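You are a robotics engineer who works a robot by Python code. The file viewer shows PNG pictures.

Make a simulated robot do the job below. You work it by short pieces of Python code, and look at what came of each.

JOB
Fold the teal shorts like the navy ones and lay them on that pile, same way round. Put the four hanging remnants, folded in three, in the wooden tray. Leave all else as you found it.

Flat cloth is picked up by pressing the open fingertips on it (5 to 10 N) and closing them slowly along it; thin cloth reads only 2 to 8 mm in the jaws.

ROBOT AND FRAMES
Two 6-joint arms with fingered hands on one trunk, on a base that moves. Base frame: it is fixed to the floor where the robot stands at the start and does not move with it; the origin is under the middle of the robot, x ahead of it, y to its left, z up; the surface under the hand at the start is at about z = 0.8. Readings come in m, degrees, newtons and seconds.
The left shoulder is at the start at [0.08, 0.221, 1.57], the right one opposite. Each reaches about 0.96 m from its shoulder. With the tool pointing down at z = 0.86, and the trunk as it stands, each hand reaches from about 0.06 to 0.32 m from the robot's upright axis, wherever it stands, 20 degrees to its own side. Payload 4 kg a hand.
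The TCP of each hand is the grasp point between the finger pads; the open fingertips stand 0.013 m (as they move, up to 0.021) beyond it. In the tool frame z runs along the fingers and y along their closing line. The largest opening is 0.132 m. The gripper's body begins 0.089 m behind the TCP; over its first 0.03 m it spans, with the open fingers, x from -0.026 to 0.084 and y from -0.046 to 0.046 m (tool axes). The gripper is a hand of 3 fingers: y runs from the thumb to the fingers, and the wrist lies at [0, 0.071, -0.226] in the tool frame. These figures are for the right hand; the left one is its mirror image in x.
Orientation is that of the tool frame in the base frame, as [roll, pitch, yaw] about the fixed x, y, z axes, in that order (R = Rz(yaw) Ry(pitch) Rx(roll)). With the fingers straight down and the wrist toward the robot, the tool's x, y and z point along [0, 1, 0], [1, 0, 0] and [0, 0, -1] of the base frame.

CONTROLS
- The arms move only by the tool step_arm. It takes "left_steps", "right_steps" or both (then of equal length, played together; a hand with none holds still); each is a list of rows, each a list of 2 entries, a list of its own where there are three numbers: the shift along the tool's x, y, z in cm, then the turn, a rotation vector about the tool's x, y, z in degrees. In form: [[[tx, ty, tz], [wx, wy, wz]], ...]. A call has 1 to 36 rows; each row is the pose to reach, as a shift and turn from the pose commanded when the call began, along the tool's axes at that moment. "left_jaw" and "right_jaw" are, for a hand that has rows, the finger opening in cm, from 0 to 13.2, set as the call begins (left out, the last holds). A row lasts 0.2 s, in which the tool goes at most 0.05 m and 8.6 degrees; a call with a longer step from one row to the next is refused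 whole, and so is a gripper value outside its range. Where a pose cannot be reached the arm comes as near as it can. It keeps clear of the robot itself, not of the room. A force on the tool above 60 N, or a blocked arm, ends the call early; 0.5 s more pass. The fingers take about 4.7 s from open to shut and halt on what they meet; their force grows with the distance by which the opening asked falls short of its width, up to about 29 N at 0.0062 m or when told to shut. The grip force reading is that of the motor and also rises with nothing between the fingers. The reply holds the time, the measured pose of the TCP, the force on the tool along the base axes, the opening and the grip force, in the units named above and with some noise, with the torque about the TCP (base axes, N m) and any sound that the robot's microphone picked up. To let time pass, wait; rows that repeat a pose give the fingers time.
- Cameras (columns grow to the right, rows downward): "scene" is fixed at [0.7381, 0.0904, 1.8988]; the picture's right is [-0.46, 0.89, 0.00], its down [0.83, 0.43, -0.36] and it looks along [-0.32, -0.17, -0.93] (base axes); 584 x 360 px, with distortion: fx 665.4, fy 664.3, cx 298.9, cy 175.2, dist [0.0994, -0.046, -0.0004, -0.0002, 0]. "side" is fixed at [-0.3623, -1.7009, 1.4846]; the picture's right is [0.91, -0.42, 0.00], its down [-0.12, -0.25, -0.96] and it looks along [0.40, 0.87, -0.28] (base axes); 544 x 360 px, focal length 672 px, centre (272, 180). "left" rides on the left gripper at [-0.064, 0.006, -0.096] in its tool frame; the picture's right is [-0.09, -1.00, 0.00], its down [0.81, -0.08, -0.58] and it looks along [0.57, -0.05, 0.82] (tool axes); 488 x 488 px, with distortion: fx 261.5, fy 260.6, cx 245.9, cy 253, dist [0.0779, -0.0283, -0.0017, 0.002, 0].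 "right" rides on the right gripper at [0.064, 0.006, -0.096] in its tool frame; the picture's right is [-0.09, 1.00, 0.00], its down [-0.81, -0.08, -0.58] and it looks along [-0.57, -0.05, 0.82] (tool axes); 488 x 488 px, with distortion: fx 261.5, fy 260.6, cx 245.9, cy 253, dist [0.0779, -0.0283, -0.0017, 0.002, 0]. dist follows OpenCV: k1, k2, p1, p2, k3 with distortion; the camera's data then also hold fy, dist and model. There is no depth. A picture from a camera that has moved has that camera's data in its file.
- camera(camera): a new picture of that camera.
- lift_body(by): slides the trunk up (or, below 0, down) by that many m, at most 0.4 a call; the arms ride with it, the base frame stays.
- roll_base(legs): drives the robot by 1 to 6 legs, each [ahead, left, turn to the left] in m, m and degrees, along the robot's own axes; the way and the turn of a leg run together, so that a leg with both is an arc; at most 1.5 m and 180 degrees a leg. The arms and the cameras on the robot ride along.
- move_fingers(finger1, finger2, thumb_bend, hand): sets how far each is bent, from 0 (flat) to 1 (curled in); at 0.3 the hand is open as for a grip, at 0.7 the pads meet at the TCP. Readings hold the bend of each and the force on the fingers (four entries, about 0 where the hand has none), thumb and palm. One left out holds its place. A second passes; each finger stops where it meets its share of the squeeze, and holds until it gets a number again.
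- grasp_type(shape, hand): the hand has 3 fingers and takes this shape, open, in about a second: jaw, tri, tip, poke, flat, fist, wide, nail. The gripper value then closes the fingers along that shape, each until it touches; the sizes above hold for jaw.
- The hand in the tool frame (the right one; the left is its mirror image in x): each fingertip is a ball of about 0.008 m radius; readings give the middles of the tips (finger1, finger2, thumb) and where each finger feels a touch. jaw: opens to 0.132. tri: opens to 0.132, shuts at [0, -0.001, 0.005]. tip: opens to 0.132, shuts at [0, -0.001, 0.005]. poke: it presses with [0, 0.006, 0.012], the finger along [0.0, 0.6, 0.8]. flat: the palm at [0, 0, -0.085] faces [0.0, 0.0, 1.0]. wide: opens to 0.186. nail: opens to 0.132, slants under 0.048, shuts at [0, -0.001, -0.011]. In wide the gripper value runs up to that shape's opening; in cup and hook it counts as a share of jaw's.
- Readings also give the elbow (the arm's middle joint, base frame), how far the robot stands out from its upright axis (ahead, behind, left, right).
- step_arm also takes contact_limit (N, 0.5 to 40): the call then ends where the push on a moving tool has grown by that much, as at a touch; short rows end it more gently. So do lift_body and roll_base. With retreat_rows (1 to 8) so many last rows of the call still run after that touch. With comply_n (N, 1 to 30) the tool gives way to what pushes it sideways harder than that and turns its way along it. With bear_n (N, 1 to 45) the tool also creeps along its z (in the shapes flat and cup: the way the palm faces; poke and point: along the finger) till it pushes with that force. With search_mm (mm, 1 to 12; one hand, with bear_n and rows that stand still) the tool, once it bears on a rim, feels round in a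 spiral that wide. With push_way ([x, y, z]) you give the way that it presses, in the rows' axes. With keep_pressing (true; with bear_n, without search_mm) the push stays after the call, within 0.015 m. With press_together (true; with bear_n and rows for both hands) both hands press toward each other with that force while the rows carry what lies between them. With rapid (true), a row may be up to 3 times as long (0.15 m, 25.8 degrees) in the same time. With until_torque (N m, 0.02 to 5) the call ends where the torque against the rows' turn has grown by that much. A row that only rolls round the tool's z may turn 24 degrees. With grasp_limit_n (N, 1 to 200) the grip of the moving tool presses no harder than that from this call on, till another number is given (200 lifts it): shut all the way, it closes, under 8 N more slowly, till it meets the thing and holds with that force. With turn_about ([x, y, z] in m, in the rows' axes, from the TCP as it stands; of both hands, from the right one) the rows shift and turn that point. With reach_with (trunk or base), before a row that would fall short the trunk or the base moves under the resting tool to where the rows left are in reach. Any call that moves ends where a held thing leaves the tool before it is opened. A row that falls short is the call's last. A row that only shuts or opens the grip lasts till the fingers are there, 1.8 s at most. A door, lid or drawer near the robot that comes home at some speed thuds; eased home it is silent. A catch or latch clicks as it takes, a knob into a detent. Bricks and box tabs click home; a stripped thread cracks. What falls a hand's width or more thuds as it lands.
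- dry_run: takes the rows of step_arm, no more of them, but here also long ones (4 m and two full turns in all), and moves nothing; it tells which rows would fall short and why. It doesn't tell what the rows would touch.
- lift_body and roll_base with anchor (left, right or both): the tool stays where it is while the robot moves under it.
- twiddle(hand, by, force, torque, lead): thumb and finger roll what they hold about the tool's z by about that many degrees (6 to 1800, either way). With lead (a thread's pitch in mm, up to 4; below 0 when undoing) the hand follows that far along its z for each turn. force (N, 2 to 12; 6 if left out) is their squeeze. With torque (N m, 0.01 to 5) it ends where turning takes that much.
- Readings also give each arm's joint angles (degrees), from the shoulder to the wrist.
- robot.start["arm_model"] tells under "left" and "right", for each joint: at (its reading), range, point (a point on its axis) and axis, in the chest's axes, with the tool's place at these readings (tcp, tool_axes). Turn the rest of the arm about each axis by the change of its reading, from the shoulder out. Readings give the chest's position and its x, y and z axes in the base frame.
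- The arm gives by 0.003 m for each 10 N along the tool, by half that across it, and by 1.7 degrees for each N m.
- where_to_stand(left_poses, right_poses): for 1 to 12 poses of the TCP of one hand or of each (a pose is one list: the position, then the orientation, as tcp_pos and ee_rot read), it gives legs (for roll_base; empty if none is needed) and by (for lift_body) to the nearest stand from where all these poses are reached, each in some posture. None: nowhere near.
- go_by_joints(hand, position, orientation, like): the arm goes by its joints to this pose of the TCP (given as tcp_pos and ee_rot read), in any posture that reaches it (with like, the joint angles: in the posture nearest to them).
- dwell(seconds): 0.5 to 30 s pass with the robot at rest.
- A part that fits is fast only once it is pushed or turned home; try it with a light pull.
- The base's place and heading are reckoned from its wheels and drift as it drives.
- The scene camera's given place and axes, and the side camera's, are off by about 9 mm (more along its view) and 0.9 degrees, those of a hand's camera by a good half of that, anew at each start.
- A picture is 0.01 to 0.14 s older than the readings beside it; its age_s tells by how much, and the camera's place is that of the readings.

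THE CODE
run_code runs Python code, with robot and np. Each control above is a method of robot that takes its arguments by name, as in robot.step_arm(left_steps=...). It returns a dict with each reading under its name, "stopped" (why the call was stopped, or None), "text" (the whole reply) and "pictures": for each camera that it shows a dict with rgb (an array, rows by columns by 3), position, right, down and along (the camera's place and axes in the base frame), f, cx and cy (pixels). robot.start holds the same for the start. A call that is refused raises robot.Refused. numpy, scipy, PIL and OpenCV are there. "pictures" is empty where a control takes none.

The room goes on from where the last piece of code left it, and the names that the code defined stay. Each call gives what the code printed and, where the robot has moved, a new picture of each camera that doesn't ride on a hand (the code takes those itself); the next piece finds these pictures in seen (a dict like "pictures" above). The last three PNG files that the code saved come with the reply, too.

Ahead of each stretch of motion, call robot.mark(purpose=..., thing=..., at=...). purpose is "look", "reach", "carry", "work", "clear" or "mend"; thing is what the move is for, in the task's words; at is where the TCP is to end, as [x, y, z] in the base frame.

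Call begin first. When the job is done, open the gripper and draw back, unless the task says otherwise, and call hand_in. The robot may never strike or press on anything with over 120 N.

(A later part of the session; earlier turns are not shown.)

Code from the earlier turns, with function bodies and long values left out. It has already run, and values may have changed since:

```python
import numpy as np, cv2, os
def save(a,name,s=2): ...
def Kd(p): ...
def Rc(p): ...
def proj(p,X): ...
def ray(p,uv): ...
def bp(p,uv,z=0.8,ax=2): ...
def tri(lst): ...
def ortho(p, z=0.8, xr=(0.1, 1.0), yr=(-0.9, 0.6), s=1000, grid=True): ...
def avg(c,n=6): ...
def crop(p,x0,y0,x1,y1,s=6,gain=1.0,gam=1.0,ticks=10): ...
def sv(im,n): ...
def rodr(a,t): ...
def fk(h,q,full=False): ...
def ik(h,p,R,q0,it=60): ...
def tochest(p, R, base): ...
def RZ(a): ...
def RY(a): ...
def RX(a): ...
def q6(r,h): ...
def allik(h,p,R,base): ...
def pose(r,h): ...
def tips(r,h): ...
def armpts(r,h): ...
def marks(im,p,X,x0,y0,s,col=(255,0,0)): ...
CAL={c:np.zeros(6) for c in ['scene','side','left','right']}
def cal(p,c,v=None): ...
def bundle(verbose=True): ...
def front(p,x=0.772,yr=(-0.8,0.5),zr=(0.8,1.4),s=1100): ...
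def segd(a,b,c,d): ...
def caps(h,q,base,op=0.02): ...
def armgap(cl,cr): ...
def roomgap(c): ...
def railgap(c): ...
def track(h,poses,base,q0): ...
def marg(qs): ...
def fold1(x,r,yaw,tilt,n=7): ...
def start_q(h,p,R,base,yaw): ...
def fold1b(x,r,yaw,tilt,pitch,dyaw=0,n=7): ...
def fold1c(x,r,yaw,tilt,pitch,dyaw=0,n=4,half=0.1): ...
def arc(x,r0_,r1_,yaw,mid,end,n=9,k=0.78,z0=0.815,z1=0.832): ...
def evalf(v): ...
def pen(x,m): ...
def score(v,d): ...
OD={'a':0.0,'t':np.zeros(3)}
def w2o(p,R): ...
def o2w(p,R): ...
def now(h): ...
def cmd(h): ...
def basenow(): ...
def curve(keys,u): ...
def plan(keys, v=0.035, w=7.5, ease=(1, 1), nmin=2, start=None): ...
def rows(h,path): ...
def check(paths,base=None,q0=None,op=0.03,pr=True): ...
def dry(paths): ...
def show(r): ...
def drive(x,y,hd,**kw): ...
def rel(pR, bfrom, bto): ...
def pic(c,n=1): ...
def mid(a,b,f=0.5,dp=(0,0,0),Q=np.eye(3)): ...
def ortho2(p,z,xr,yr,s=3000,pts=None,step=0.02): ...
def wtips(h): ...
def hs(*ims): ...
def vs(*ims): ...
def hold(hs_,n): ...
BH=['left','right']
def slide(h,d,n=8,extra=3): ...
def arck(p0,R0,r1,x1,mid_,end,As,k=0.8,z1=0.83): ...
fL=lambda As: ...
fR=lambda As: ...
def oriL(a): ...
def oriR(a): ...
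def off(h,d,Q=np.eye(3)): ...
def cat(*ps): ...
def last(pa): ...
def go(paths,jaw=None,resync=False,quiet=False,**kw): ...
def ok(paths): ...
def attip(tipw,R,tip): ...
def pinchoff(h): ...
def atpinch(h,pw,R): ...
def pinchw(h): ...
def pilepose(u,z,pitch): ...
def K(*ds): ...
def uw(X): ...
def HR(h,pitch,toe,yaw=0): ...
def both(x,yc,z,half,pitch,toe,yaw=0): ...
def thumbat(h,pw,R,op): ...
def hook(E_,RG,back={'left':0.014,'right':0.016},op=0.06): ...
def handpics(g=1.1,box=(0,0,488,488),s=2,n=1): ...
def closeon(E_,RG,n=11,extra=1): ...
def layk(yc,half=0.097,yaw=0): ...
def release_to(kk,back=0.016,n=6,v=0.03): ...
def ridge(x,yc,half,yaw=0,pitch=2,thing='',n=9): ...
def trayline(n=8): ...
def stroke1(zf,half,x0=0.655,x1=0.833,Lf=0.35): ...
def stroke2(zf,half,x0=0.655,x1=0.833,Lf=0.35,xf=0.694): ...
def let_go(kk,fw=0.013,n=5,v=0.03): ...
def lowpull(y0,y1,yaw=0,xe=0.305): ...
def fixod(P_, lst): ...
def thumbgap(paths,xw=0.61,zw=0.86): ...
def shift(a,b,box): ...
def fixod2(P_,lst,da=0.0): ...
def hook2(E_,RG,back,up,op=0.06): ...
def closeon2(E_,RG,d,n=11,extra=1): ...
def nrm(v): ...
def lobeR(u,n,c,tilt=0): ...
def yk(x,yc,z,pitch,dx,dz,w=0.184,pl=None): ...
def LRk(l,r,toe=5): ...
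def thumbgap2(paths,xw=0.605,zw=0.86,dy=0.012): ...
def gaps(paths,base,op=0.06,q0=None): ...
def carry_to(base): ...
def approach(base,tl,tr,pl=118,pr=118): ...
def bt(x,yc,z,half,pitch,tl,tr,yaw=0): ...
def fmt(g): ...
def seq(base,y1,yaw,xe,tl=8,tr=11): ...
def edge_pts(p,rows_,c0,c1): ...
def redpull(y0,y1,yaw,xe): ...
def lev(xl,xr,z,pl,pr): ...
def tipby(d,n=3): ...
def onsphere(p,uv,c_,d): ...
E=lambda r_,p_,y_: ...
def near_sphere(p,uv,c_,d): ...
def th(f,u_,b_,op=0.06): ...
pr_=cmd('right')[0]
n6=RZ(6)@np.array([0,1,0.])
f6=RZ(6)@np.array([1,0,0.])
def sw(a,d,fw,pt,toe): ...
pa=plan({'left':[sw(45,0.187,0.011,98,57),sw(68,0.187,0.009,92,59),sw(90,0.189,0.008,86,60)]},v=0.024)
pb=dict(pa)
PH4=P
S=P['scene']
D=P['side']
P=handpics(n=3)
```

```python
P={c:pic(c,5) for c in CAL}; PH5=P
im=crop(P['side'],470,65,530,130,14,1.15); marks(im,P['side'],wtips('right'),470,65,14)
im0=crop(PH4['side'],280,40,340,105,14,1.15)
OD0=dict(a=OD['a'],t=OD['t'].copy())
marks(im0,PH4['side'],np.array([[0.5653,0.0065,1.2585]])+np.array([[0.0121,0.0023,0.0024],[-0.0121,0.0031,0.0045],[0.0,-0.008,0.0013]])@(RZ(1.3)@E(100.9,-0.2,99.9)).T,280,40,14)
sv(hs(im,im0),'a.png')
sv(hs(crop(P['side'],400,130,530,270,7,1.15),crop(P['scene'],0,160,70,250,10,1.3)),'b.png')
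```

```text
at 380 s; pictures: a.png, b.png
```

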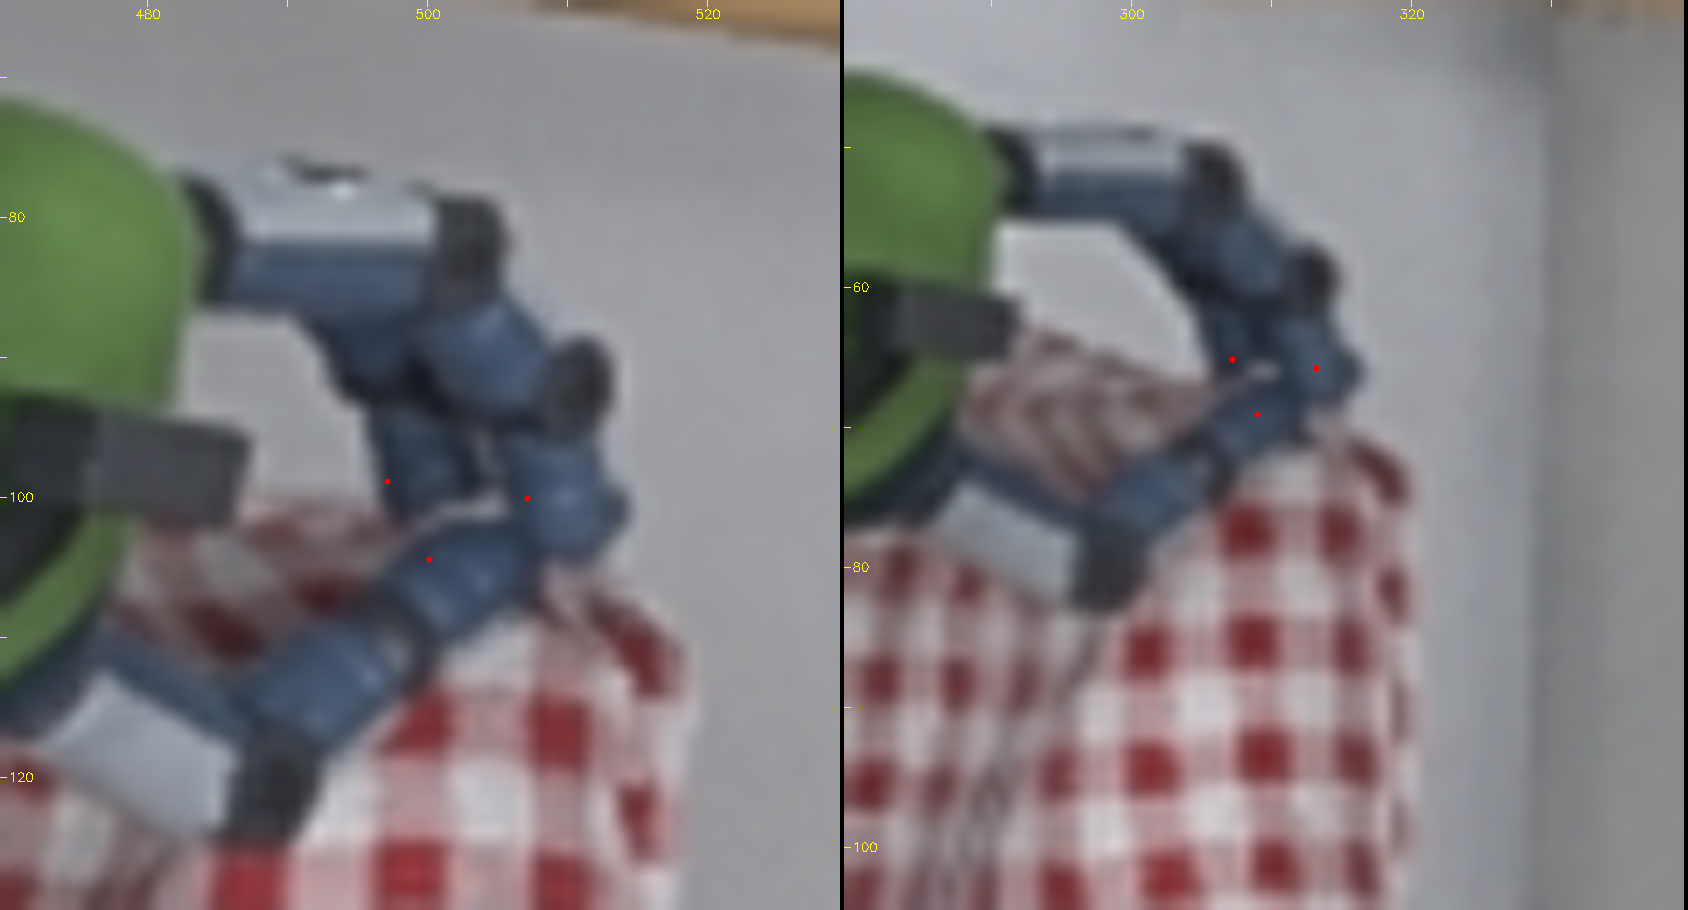

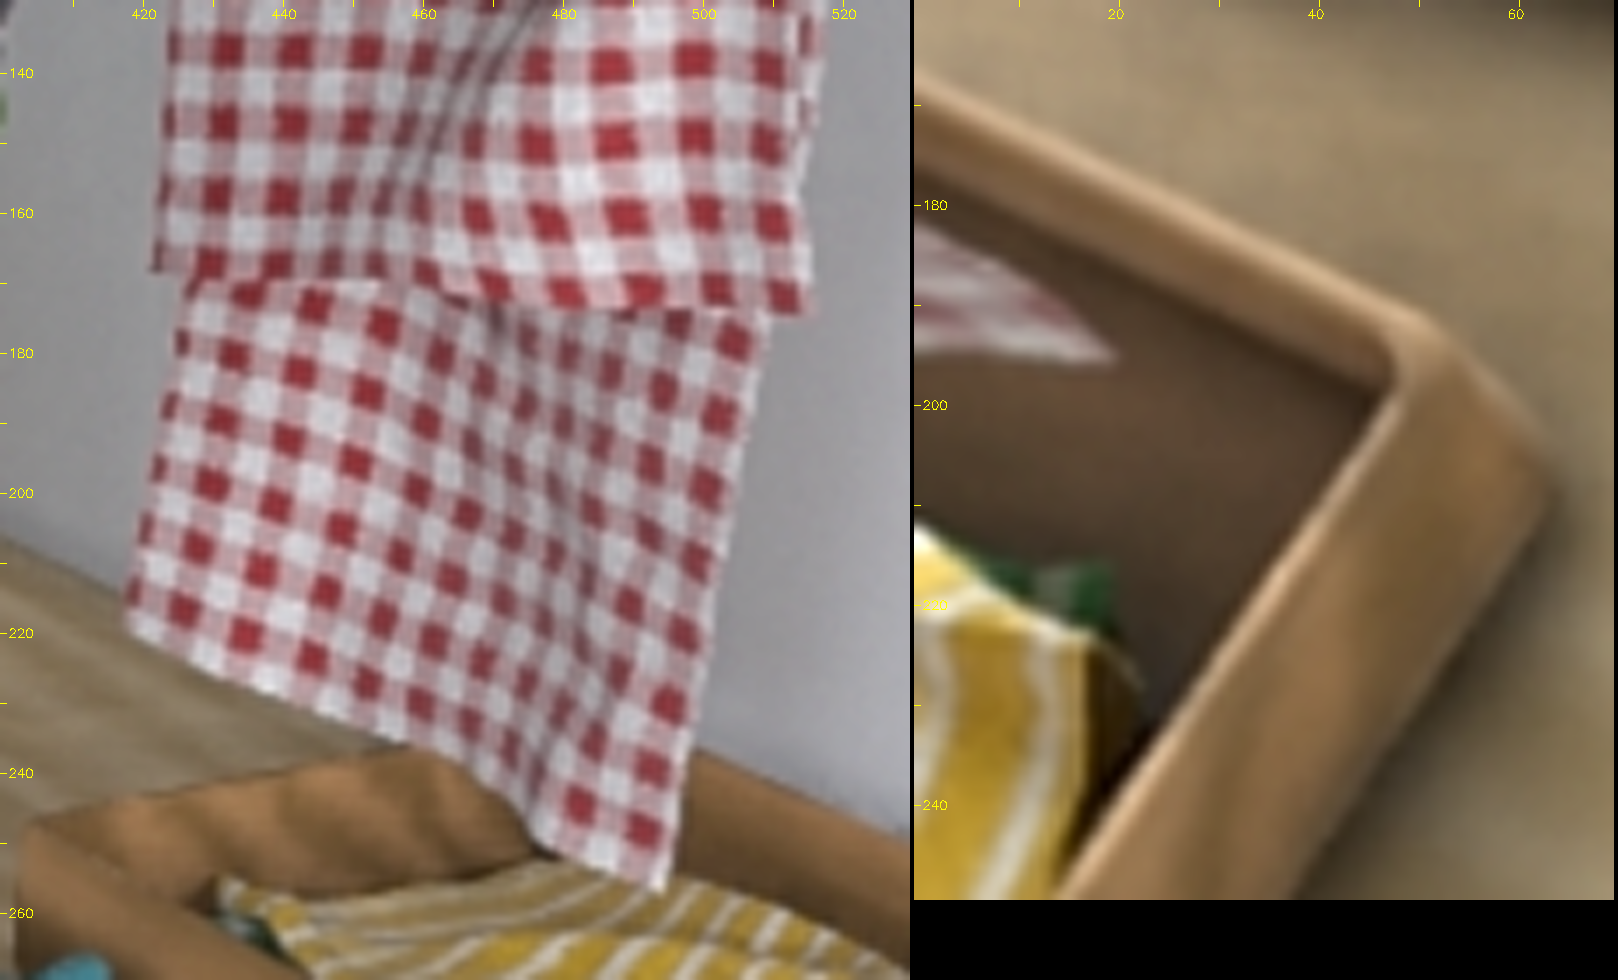

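```python
OD['t']=OD['t']+np.array([0.006,-0.002,0])
D=P['side']; S=P['scene']
print('Bl',tri([(D,(417.3,219.5)),(S,(19.5,195))]))
for z_ in (0.905,0.91,0.915): print('Br',bp(D,[(494.3,256.5)],z_).round(3))
for z_ in (1.066,1.07): print('Al',bp(D,[(421.3,168.5)],z_).round(3))
for y_ in (-0.46,-0.47,-0.48): print('Al',bp(D,[(421.3,168.5)],y_,1).round(3))
for y_ in (-0.66,-0.67,-0.68): print('Br',bp(D,[(494.3,256.5)],y_,1).round(3))
P['right']=pic('right',2); print('Ar',tri([(D,(515.5,174.7)),(P['right'],(31,262))]))
for h in BH: print(h,now(h)[0].round(4))
print(basenow())
```

```text
Bl (array([ 0.62981395, -0.44667352,  0.92884764]), [0.0, 0.0])
Br [[ 0.677 -0.664  0.905]]
Br [[ 0.668 -0.673  0.91 ]]
Br [[ 0.659 -0.682  0.915]]
Al [[ 0.615 -0.468  1.066]]
Al [[ 0.606 -0.479  1.07 ]]
Al [[ 0.621 -0.46   1.063]]
Al [[ 0.613 -0.47   1.067]]
Al [[ 0.605 -0.48   1.07 ]]
Br [[ 0.682 -0.66   0.903]]
Br [[ 0.672 -0.67   0.908]]
Br [[ 0.662 -0.68   0.914]]
Ar (array([ 0.6664554 , -0.71061287,  1.10709803]), [0.0, 0.0])
left [ 0.653  -0.4901  1.2583]
right [ 0.6443 -0.6792  1.2588]
(np.float64(0.08419491266880108), np.float64(-0.5520834986624685), -0.3999999999999999, 1.5152)
at 380 s; pictures: none, as the robot has not moved
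```

```python
def LRr(pitch,toe,roll): return HR('left',pitch,toe)@RZ(-roll)
def rk(x,y,z,pr,dx,dz,pl,toe,roll,w=0.189):
    dy=np.sqrt(w*w-dx*dx-dz*dz)
    return {'left':(np.array([x+dx,y+dy,z+dz]),LRr(pl,toe,roll)),'right':(np.array([x,y,z]),HR('right',pr,5))}
print(LRr(86,62,55).round(2))
zf=0.828
k0=rk(0.641,-0.685,1.203,75,0.030,0.0,86,64,55)
pa=plan(K(k0),v=0.014,w=6); g,Q=gaps(pa,basenow(),0.0); print(fmt(g),len(pa['left']),Q['left'][-1].round(),ok(pa))
def wallx(Q,base): return round(min(0.88-p_[0]-r_ for h in BH for q in Q[h] for a_,b_,r_ in caps(h,q,base,0.0)[:5] for p_ in (a_,b_)),3)
def railx(Q,base): return round(min(np.hypot(0.79-p_[0],1.319-p_[2])-r_-0.012 for h in BH for q in Q[h] for a_,b_,r_ in caps(h,q,base,0.0) for p_ in (a_,(a_+b_)/2,b_)),3)
ks=[rk(0.655,-0.685,zf+0.35,72,0.03,0,84,64,55),rk(0.745,-0.685,zf+0.30,66,0.02,0,80,62,55),rk(0.832,-0.685,zf+0.24,61,0.012,0,76,58,55),rk(0.835,-0.685,zf+0.165,52,0.012,0,70,58,55),rk(0.82,-0.685,zf+0.14,49,0.012,0,66,58,55),rk(0.77,-0.685,zf+0.095,43,0.012,0,60,58,50),rk(0.715,-0.685,zf+0.05,34,0.014,0.003,52,58,45),rk(0.675,-0.685,zf+0.027,20,0.016,0.005,45,58,40)]
pb=plan(K(*ks),start=k0,v=0.02); g,Q2=gaps(pb,basenow(),0.0,{h:Q[h][-1] for h in BH}); print(fmt(g),wallx(Q2,basenow()),railx(Q2,basenow())); print(Q2['left'][::4].round().tolist())
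```

```text
[[ 0.48  0.74  0.47]
 [ 0.32  0.35 -0.88]
 [-0.82  0.57 -0.07]]
{'err': 0.0002, 'wall': 0.68, 'arm': 0.136, 'marg': [1, 7], 'q5': [104, 95], 'elb': [97, 135], 'dq': [3, 0]} 12 [   8.   15.   97.   72. -114.  -11.] True
{'err': 0.0278, 'wall': 0.68, 'arm': 0.091, 'marg': [1, 13], 'q5': [77, 83], 'elb': [13, 58], 'dq': [15, 5]} 0.044 0.062
[[8.0, 15.0, 97.0, 71.0, -114.0, -12.0], [6.0, 22.0, 82.0, 64.0, -110.0, -18.0], [5.0, 31.0, 62.0, 59.0, -104.0, -25.0], [4.0, 45.0, 31.0, 56.0, -92.0, -36.0], [3.0, 46.0, 22.0, 50.0, -86.0, -38.0], [2.0, 42.0, 22.0, 42.0, -82.0, -38.0], [-1.0, 31.0, 38.0, 33.0, -84.0, -32.0], [-4.0, 23.0, 51.0, 24.0, -88.0, -27.0]]
at 380 s; pictures: scene, side
```

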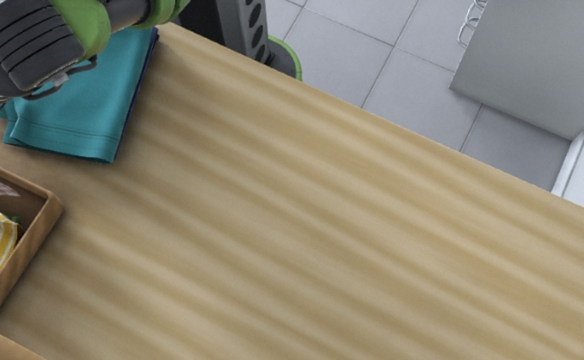

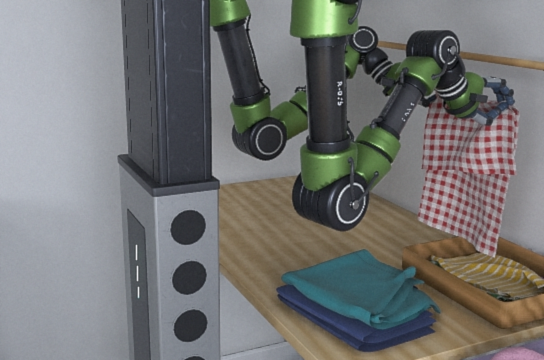

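```python
bb=basenow(); qs=Q2['left'][8]
for z_ in (1.07,0.985):
  for pl in (55,65,76):
    print(z_,pl,end=': ')
    for toe,roll in ((45,55),(52,55),(58,55),(52,40),(58,40),(64,40),(60,25)):
        q,e=ik('left',*tochest(np.array([0.847,-0.497,z_]),LRr(pl,toe,roll),bb),qs,80); print((toe,roll),round(q[2]) if e<0.001 else 'X',round(q[4]),end=' | ')
    print()
for pl,toe,roll in ((86,58,55),(90,58,55),(90,60,55),(86,55,55),(86,58,45)):
    q,e=ik('left',*tochest(np.array([0.671,-0.497,1.203]),LRr(pl,toe,roll),bb),Q['left'][-1],80); print(pl,toe,roll,q.round(),e)
```

```text
1.07 55: (45, 55) 55 -97 | (52, 55) 46 -99 | (58, 55) 37 -100 | (52, 40) 51 -98 | (58, 40) 43 -99 | (64, 40) 33 -98 | (60, 25) 48 -96 | 
1.07 65: (45, 55) 56 -91 | (52, 55) 47 -94 | (58, 55) 36 -96 | (52, 40) 53 -93 | (58, 40) 44 -94 | (64, 40) 32 -94 | (60, 25) 49 -91 | 
1.07 76: (45, 55) 54 -85 | (52, 55) 43 -89 | (58, 55) 28 -91 | (52, 40) 50 -86 | (58, 40) 40 -88 | (64, 40) 22 -87 | (60, 25) 46 -84 | 
0.985 55: (45, 55) 31 -83 | (52, 55) X -84 | (58, 55) X -89 | (52, 40) 22 -80 | (58, 40) X -86 | (64, 40) X -87 | (60, 25) X -72 | 
0.985 65: (45, 55) 30 -78 | (52, 55) X -83 | (58, 55) X -86 | (52, 40) 22 -76 | (58, 40) X -80 | (64, 40) X -84 | (60, 25) X -68 | 
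0.985 76: (45, 55) X -71 | (52, 55) X -80 | (58, 55) X -85 | (52, 40) X -71 | (58, 40) X -77 | (64, 40) X -82 | (60, 25) X -72 | 
86 58 55 [   7.   11.  102.   70. -109.   -8.] 6.590229595458672e-06
90 58 55 [   8.   11.  101.   73. -106.  -11.] 1.0339147587973315e-05
90 60 55 [   8.   12.   99.   73. -108.  -12.] 4.455718592416193e-06
86 55 55 [   7.   10.  104.   69. -106.   -6.] 3.16326681937984e-05
86 58 45 [   7.   11.  105.   64. -108.  -15.] 3.00981116098434e-05
at 380 s; pictures: none, as the robot has not moved
```

```python
k0=rk(0.641,-0.685,1.203,75,0.030,0.0,88,59,55)
pa=plan(K(k0),v=0.014,w=6); g,Q=gaps(pa,basenow(),0.0); print(fmt(g),len(pa['left']))
assert ok(pa)
robot.mark(purpose='carry',thing='red remnant',at=[0.656,-0.592,1.203])
go(pa)
P=handpics(n=3); PH6=P
sv(hs(crop(P['side'],400,80,544,320,5,1.15),crop(P['scene'],0,160,70,260,8,1.3)),'b.png')
```

```text
{'err': 0.0002, 'wall': 0.683, 'arm': 0.136, 'marg': [6, 7], 'q5': [103, 95], 'elb': [101, 135], 'dq': [4, 0]} 12
t 382.7 stopped None base [0.0616, -0.5635, -1.7] chest z 1.5152
  left [0.6712, -0.5005, 1.2033] [93.9, 55.0, 32.8] F [3.0, 2.4, -2.3] w 0.0 gf 29.0 ff [0.0, 0.1, 0.1, 0.0, 0.0, 0.0] tips [[-0.012, 0.0013, 0.0052], [0.0117, 0.0011, 0.0049], [0.0003, -0.0049, 0.0045]] q [7.0, 11.0, 102.0, 72.0, -108.0, -9.0]
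  right [0.641, -0.687, 1.203] [104.9, -0.3, 93.5] F [-4.3, 0.0, 2.5] w 0.002 gf 28.9 ff [0.0, 0.1, 0.1, 0.0, 0.0, 0.1] tips [[0.0123, 0.0018, 0.0032], [-0.0121, 0.0031, 0.0045], [0.0, -0.008, 0.0013]] q [-14.0, -6.0, 137.0, -5.0, -95.0, 7.0]
   ["left joints allow a turn about the tool's z of: [150.0, -180.0]", "right joints allow a turn about the tool's z of: [150.0, -180.0]"]
at 383 s; pictures: scene, side, a.png, b.png
```

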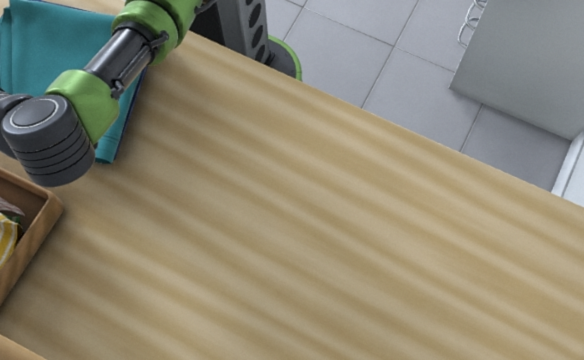

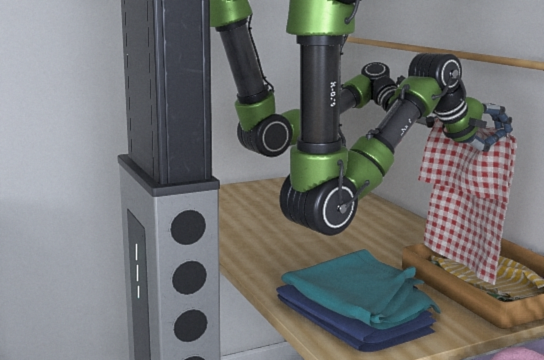

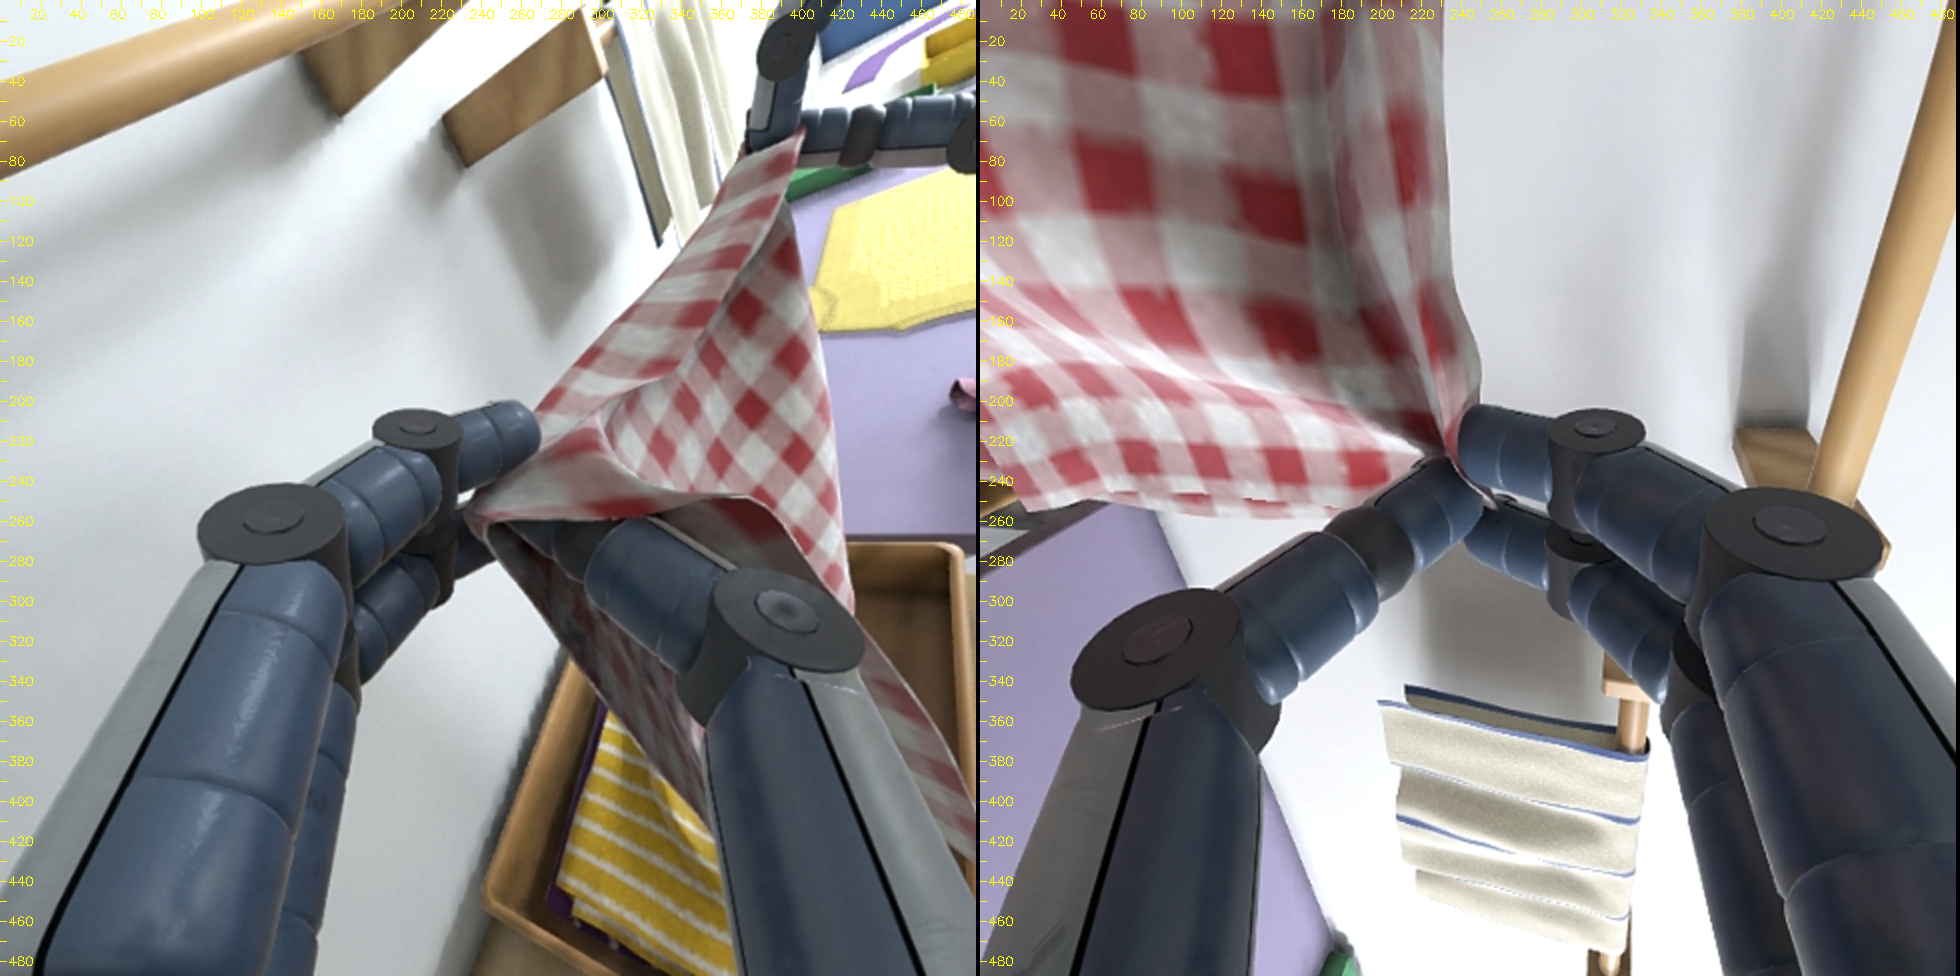

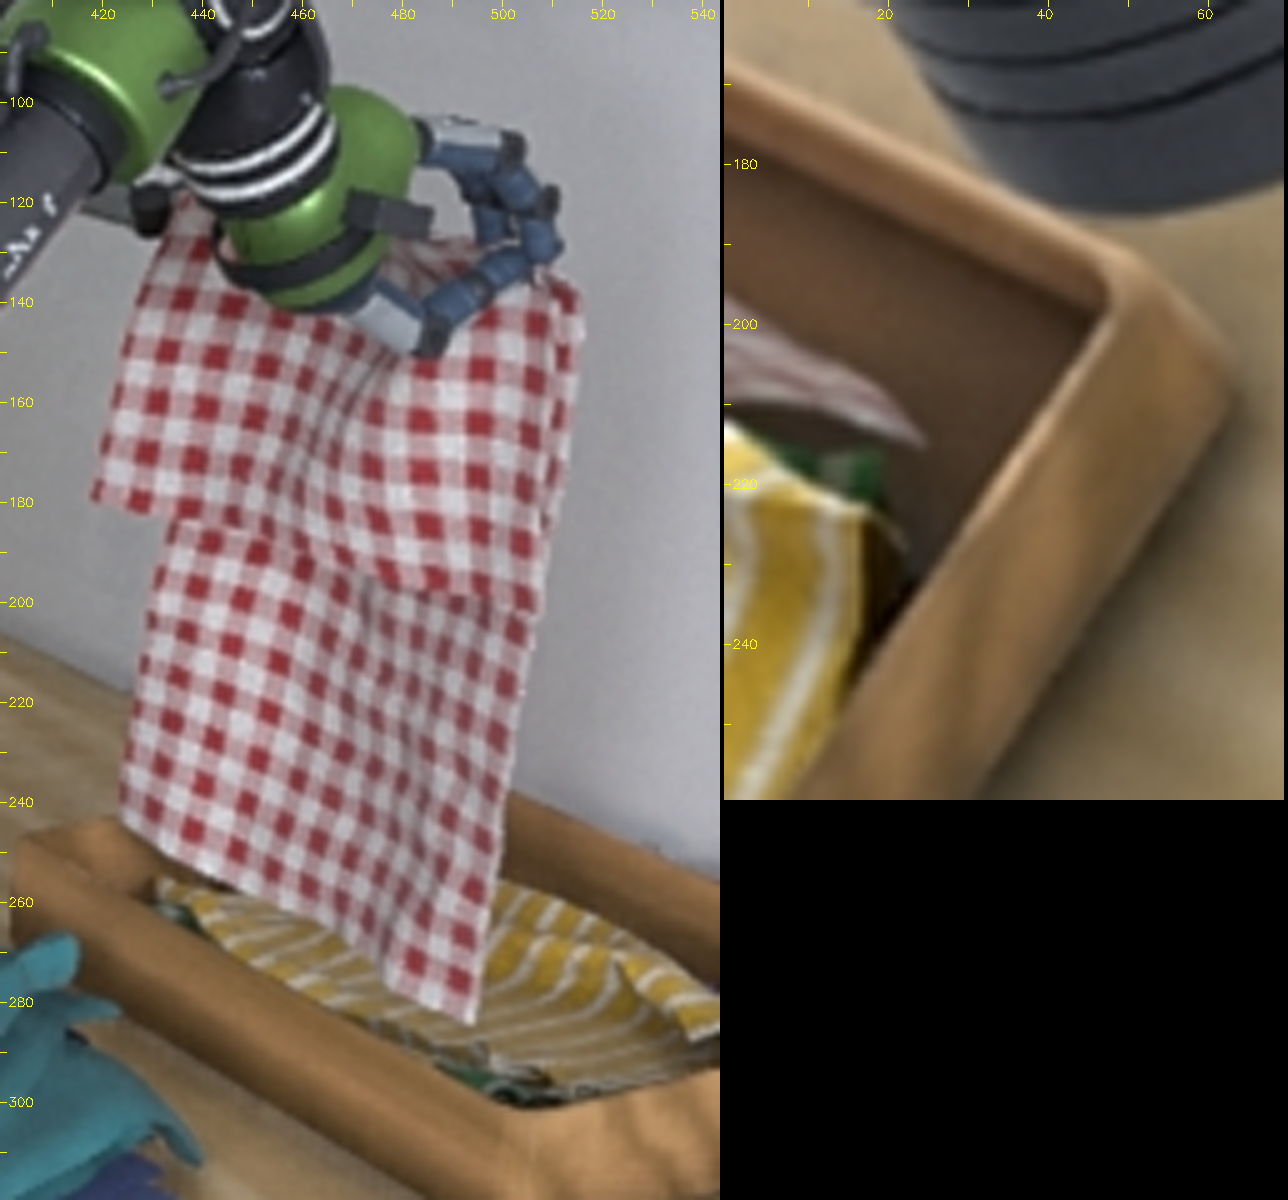

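```python
D=P['side']; S=P['scene']
print('Bl',tri([(D,(423.3,244)),(S,(25,215))]))
for z_ in (0.85,0.855,0.86): print('Br',bp(D,[(494.5,284.5)],z_).round(3))
print('Ar',tri([(D,(506.5,202.5)),(P['right'],(22,255))]))
for y_ in (-0.45,-0.46,-0.47,-0.48): print('Al',bp(D,[(417.5,180)],y_,1).round(3),proj(P['left'],bp(D,[(417.5,180)],y_,1)).round())
sv(crop(P['left'],200,150,488,488,4,1.2),'a.png')
```

```text
Bl (array([ 0.64683209, -0.45482305,  0.86420342]), [0.0001, 0.0001])
Br [[ 0.663 -0.688  0.85 ]]
Br [[ 0.655 -0.696  0.855]]
Br [[ 0.646 -0.704  0.86 ]]
Ar (array([ 0.65079786, -0.71010849,  1.04884127]), [0.0006, 0.0006])
Al [[ 0.62  -0.45   1.032]] [[443. 533.]]
Al [[ 0.612 -0.46   1.036]] [[461. 517.]]
Al [[ 0.604 -0.47   1.04 ]] [[480. 500.]]
Al [[ 0.596 -0.48   1.043]] [[500. 484.]]
at 383 s; pictures: a.png
```

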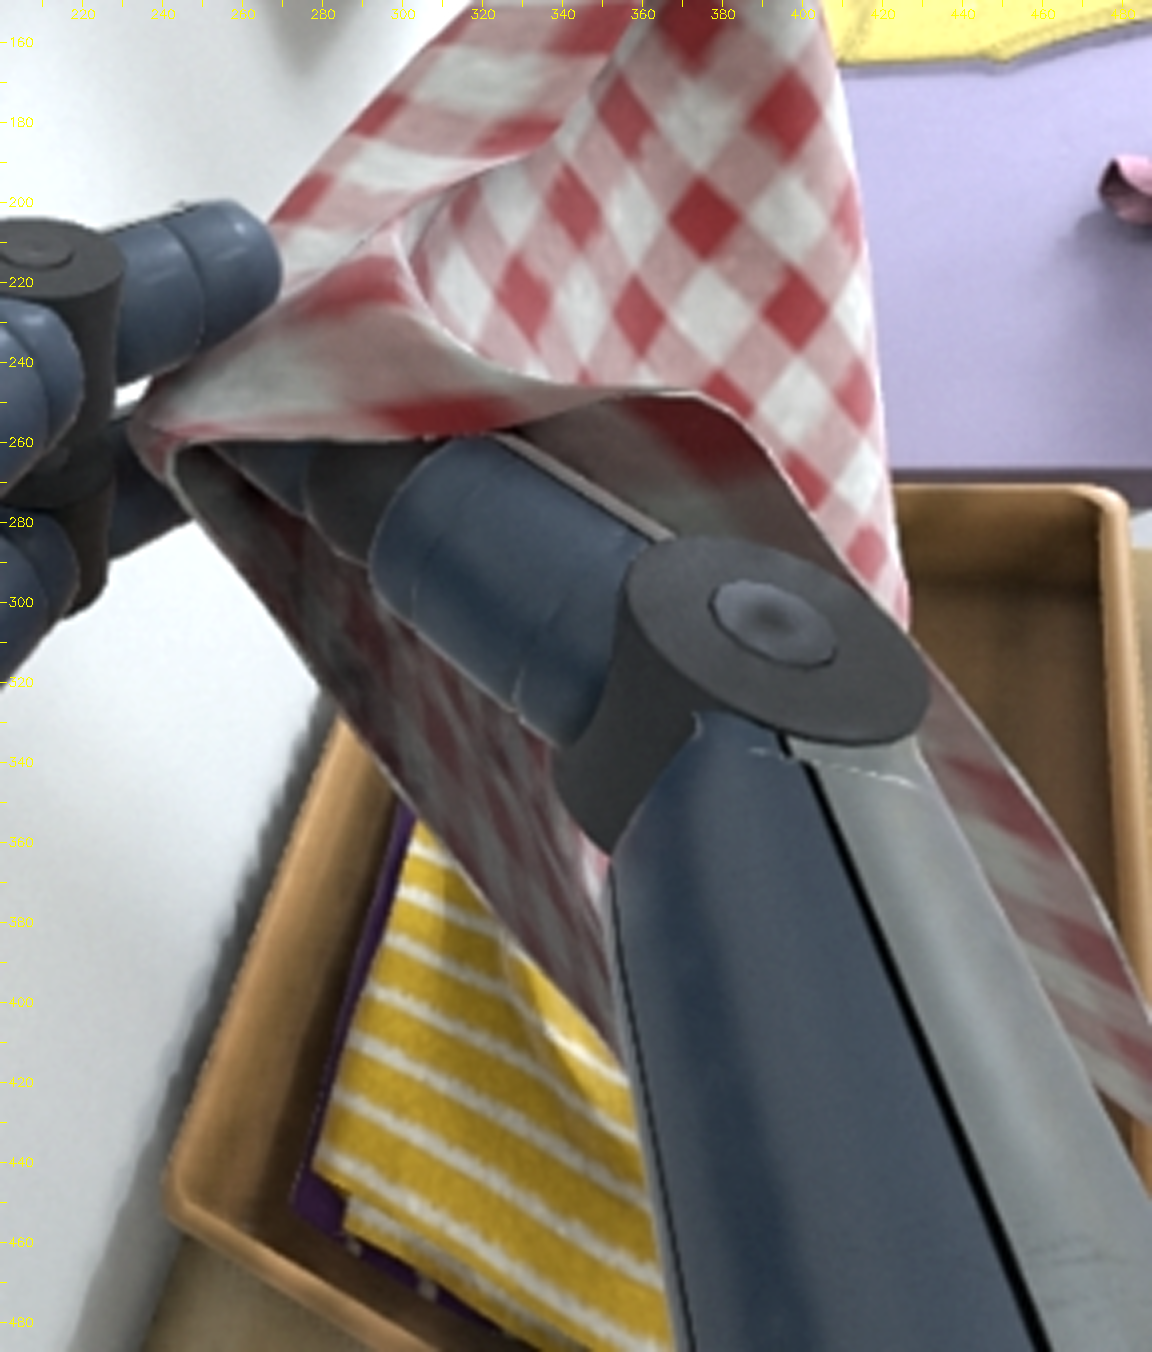

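```python
ks=[rk(0.644,-0.686,1.184,73,0.039,-0.011,87,59,52),rk(0.73,-0.686,1.133,67,0.030,-0.012,80,63,38),rk(0.835,-0.686,1.072,60,0.012,-0.008,72,68,18)]
pa=plan(K(*ks),v=0.018,w=5); g,Q=gaps(pa,basenow(),0.0); print(fmt(g),wallx(Q,basenow()),railx(Q,basenow()),len(pa['left'])); print(Q['left'][::3].round().tolist(),Q['left'][-1].round(),ok(pa))
print(np.array([p_ for p_,_ in pa['right']]).round(3).tolist())
b2=list(basenow()); b2[3]-=0.075; b2=tuple(b2)
k1=rk(0.835,-0.686,0.997,60,0.012,-0.008,72,68,18)
kr=[rk(0.82,-0.686,0.97,52,0.012,-0.004,66,66,22),rk(0.768,-0.686,0.922,43,0.013,0,58,63,28),rk(0.712,-0.686,0.876,32,0.015,0.004,50,60,35),rk(0.668,-0.686,0.852,17,0.018,0.008,42,58,40)]
pb=plan(K(*kr),start=k1,v=0.018); g,Q2=gaps(pb,b2,0.0,{h:Q[h][-1] for h in BH}); print(fmt(g),wallx(Q2,b2)); print(Q2['left'][-1].round(),Q2['right'][-1].round())
```

```text
{'err': 0.0001, 'wall': 0.685, 'arm': 0.138, 'marg': [7, 12], 'q5': [84, 87], 'elb': [36, 84], 'dq': [6, 5]} 0.029 0.048 17
[[7.0, 11.0, 100.0, 71.0, -108.0, -11.0], [6.0, 14.0, 92.0, 64.0, -106.0, -20.0], [5.0, 21.0, 81.0, 57.0, -104.0, -30.0], [4.0, 28.0, 70.0, 49.0, -101.0, -40.0], [3.0, 36.0, 56.0, 41.0, -94.0, -52.0], [3.0, 45.0, 38.0, 36.0, -85.0, -63.0]] [  2.  46.  36.  35. -84. -64.] True
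[[0.641, -0.685, 1.201], [0.642, -0.686, 1.193], [0.645, -0.686, 1.182], [0.658, -0.686, 1.172], [0.672, -0.686, 1.164], [0.687, -0.686, 1.156], [0.703, -0.686, 1.148], [0.718, -0.686, 1.14], [0.732, -0.686, 1.132], [0.747, -0.686, 1.123], [0.762, -0.686, 1.115], [0.776, -0.686, 1.106], [0.791, -0.686, 1.097], [0.806, -0.686, 1.089], [0.82, -0.686, 1.08], [0.83, -0.686, 1.075], [0.835, -0.686, 1.072]]
{'err': 0.0098, 'wall': 0.71, 'arm': 0.085, 'marg': [11, 0], 'q5': [84, 88], 'elb': [36, 72], 'dq': [4, 4]} 0.031
[  -5.   19.   71.   22. -104.  -19.] [ -10.   21.   72.    2. -115.    5.]
at 383 s; pictures: scene, side
```

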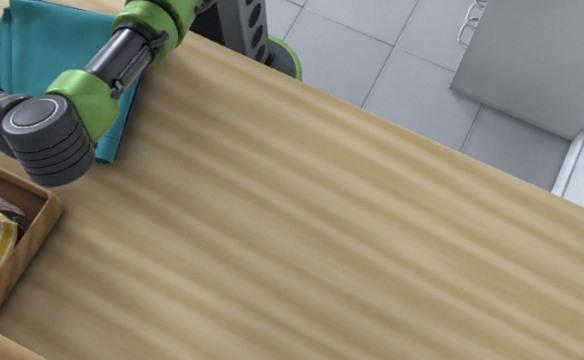

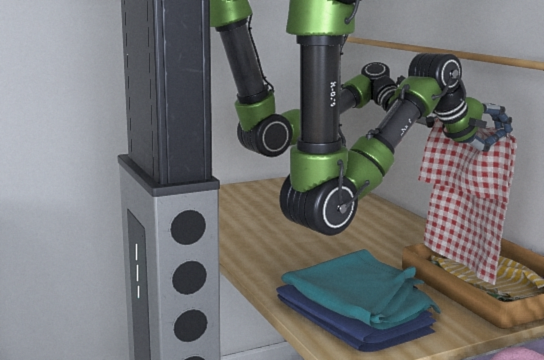

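```python
robot.mark(purpose='work',thing='red remnant',at=[0.841,-0.592,1.068])
go(pa)
P=handpics(n=3); PH7=P
sv(hs(crop(P['side'],400,120,544,320,6,1.15),crop(P['scene'],0,160,70,320,6,1.3)),'b.png')
```

```text
t 387.0 stopped None base [0.0616, -0.5635, -1.7] chest z 1.5151
  left [0.8474, -0.4997, 1.0638] [108.8, 17.2, 26.5] F [2.3, 2.3, -2.1] w 0.0 gf 28.9 ff [0.0, 0.0, 0.1, 0.0, 0.0, 0.1] tips [[-0.0124, 0.001, 0.0055], [0.0123, 0.0021, 0.0053], [-0.0008, -0.005, 0.0031]] q [2.0, 44.0, 40.0, 35.0, -85.0, -62.0]
  right [0.835, -0.6877, 1.0719] [119.8, -0.1, 93.9] F [-4.1, -0.4, 1.9] w 0.002 gf 29.3 ff [0.1, 0.0, 0.0, 0.1, 0.1, 0.0] tips [[0.0123, 0.0018, 0.0032], [-0.0121, 0.0031, 0.0045], [0.0, -0.008, 0.0013]] q [-8.0, 21.0, 86.0, -1.0, -87.0, 2.0]
   ["left joints allow a turn about the tool's z of: [100.0, -10.0]", "right joints allow a turn about the tool's z of: [160.0, -170.0]"]
at 388 s; pictures: scene, side, a.png, b.png
```

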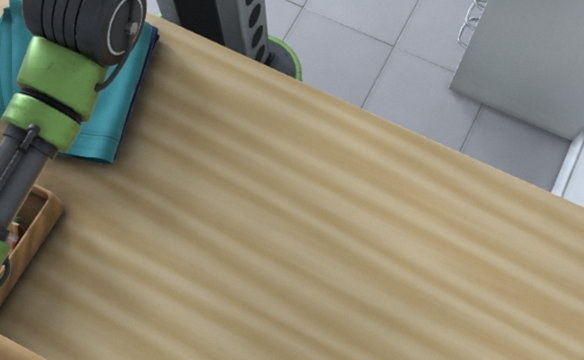

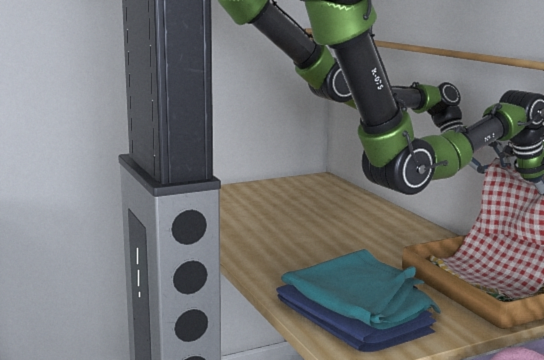

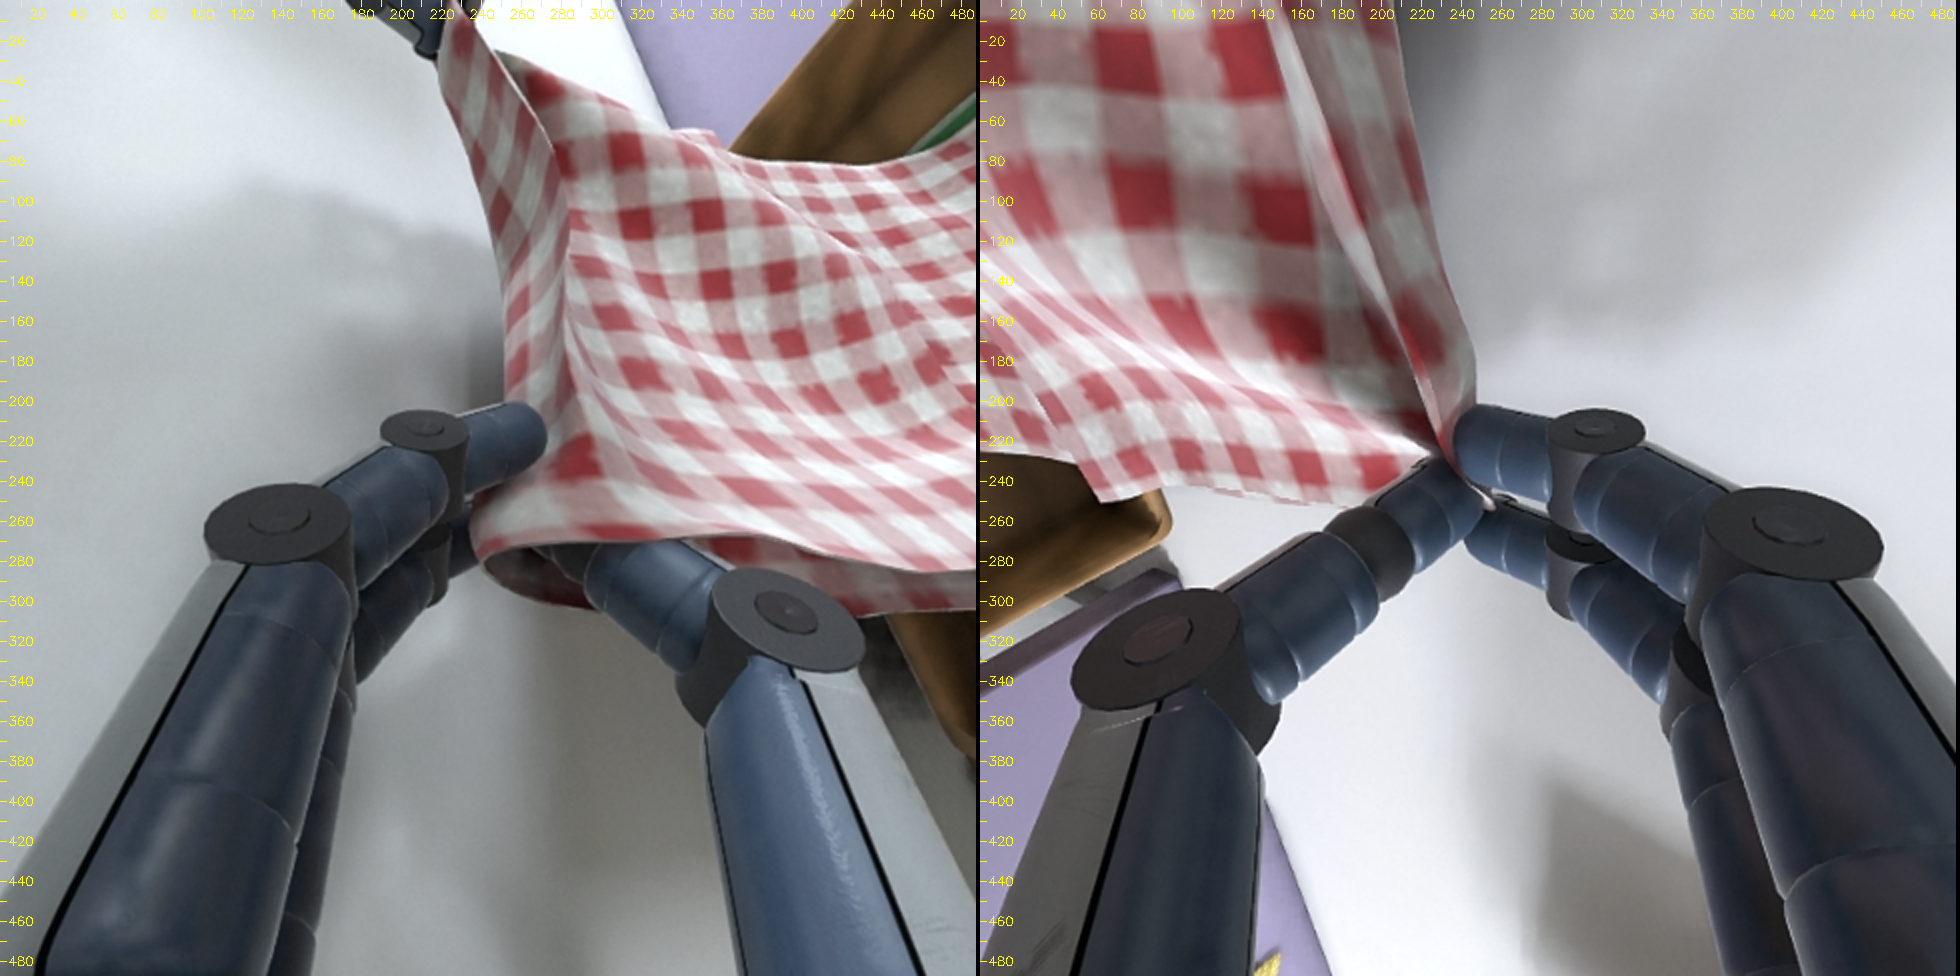

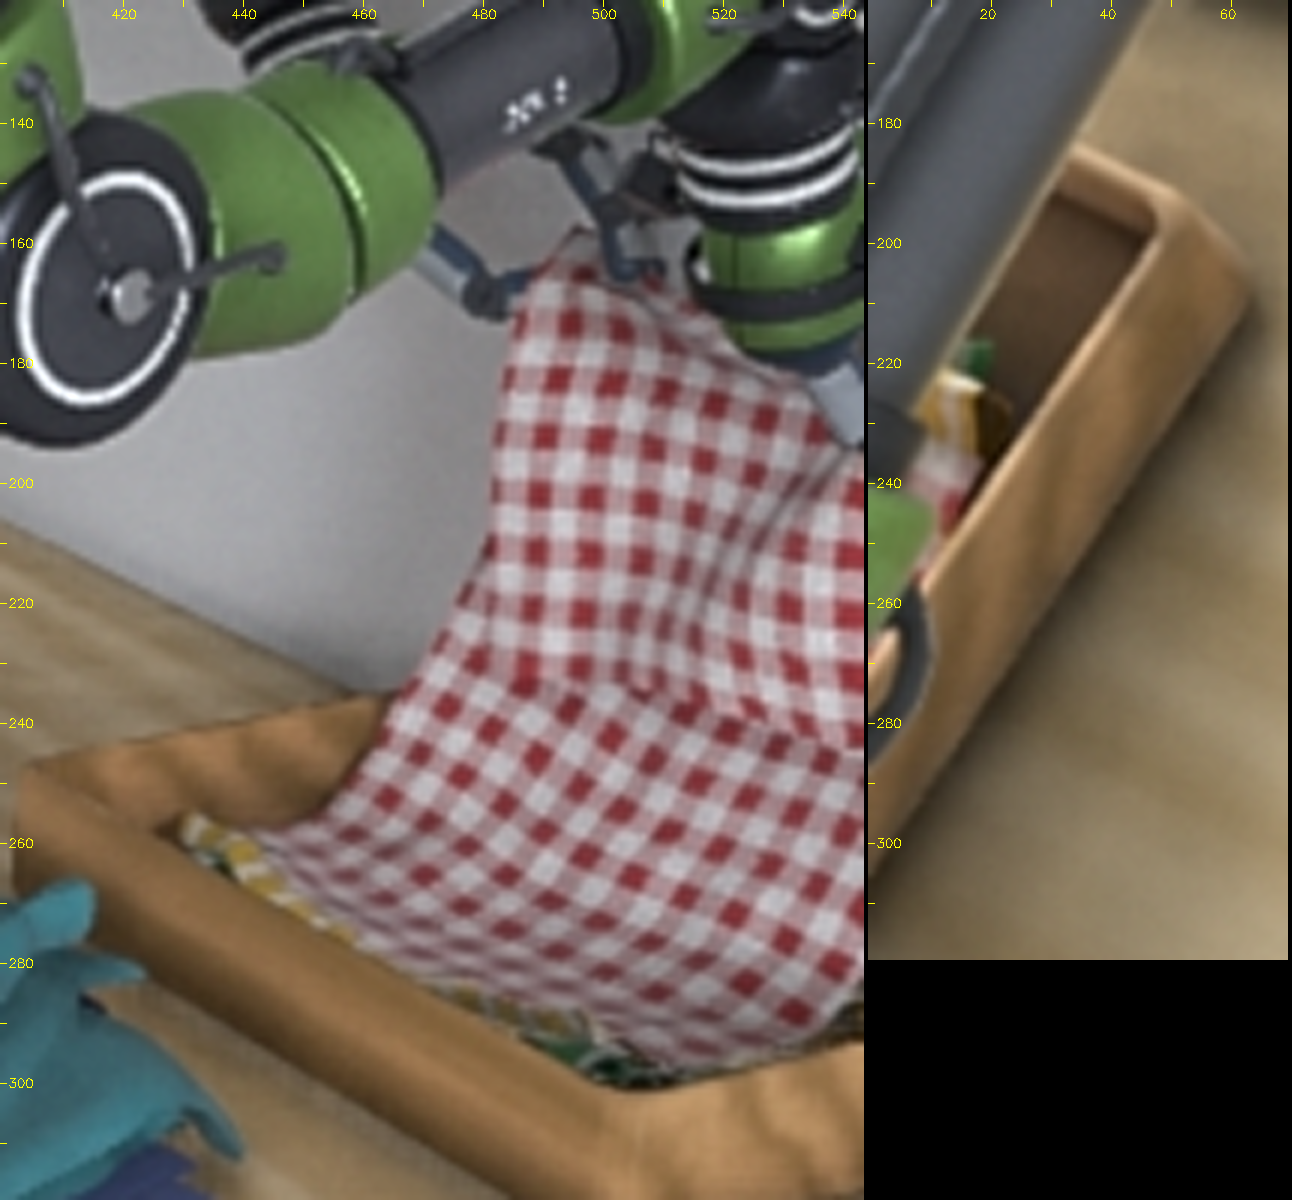

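```python
P={c:pic(c,5) for c in CAL}; PH7=P; D=P['side']; S=P['scene']
print('Bl',tri([(D,(440,258)),(S,(18.3,236.5))]), bp(S,[(18.3,236.5)],0.824))
print('Br',bp(D,[(506,296.5)],0.824), 'mid',bp(D,[(458,273),(474,283),(490,288)],0.825).round(3))
print('Ar',tri([(P['left'],(355,65)),(P['right'],(60,250))]))
sv(hs(crop(D,420,215,544,315,9,1.2),crop(S,0,200,50,280,10,1.3)),'b.png')
sv(ortho2(D,0.825,(0.62,0.88),(-0.76,-0.43),s=3000),'c.png')
```

```text
Bl (array([ 0.68366692, -0.4681017 ,  0.82400569]), [0.0065, 0.0065]) [[ 0.67860067 -0.4637416   0.824     ]]
Br [[ 0.68345067 -0.70463793  0.824     ]] mid [[ 0.67  -0.562  0.825]
 [ 0.666 -0.622  0.825]
 [ 0.68  -0.658  0.825]]
Ar (array([ 0.82985601, -0.72320248,  0.91891091]), [0.0027, 0.0027])
at 388 s; pictures: b.png, c.png
```

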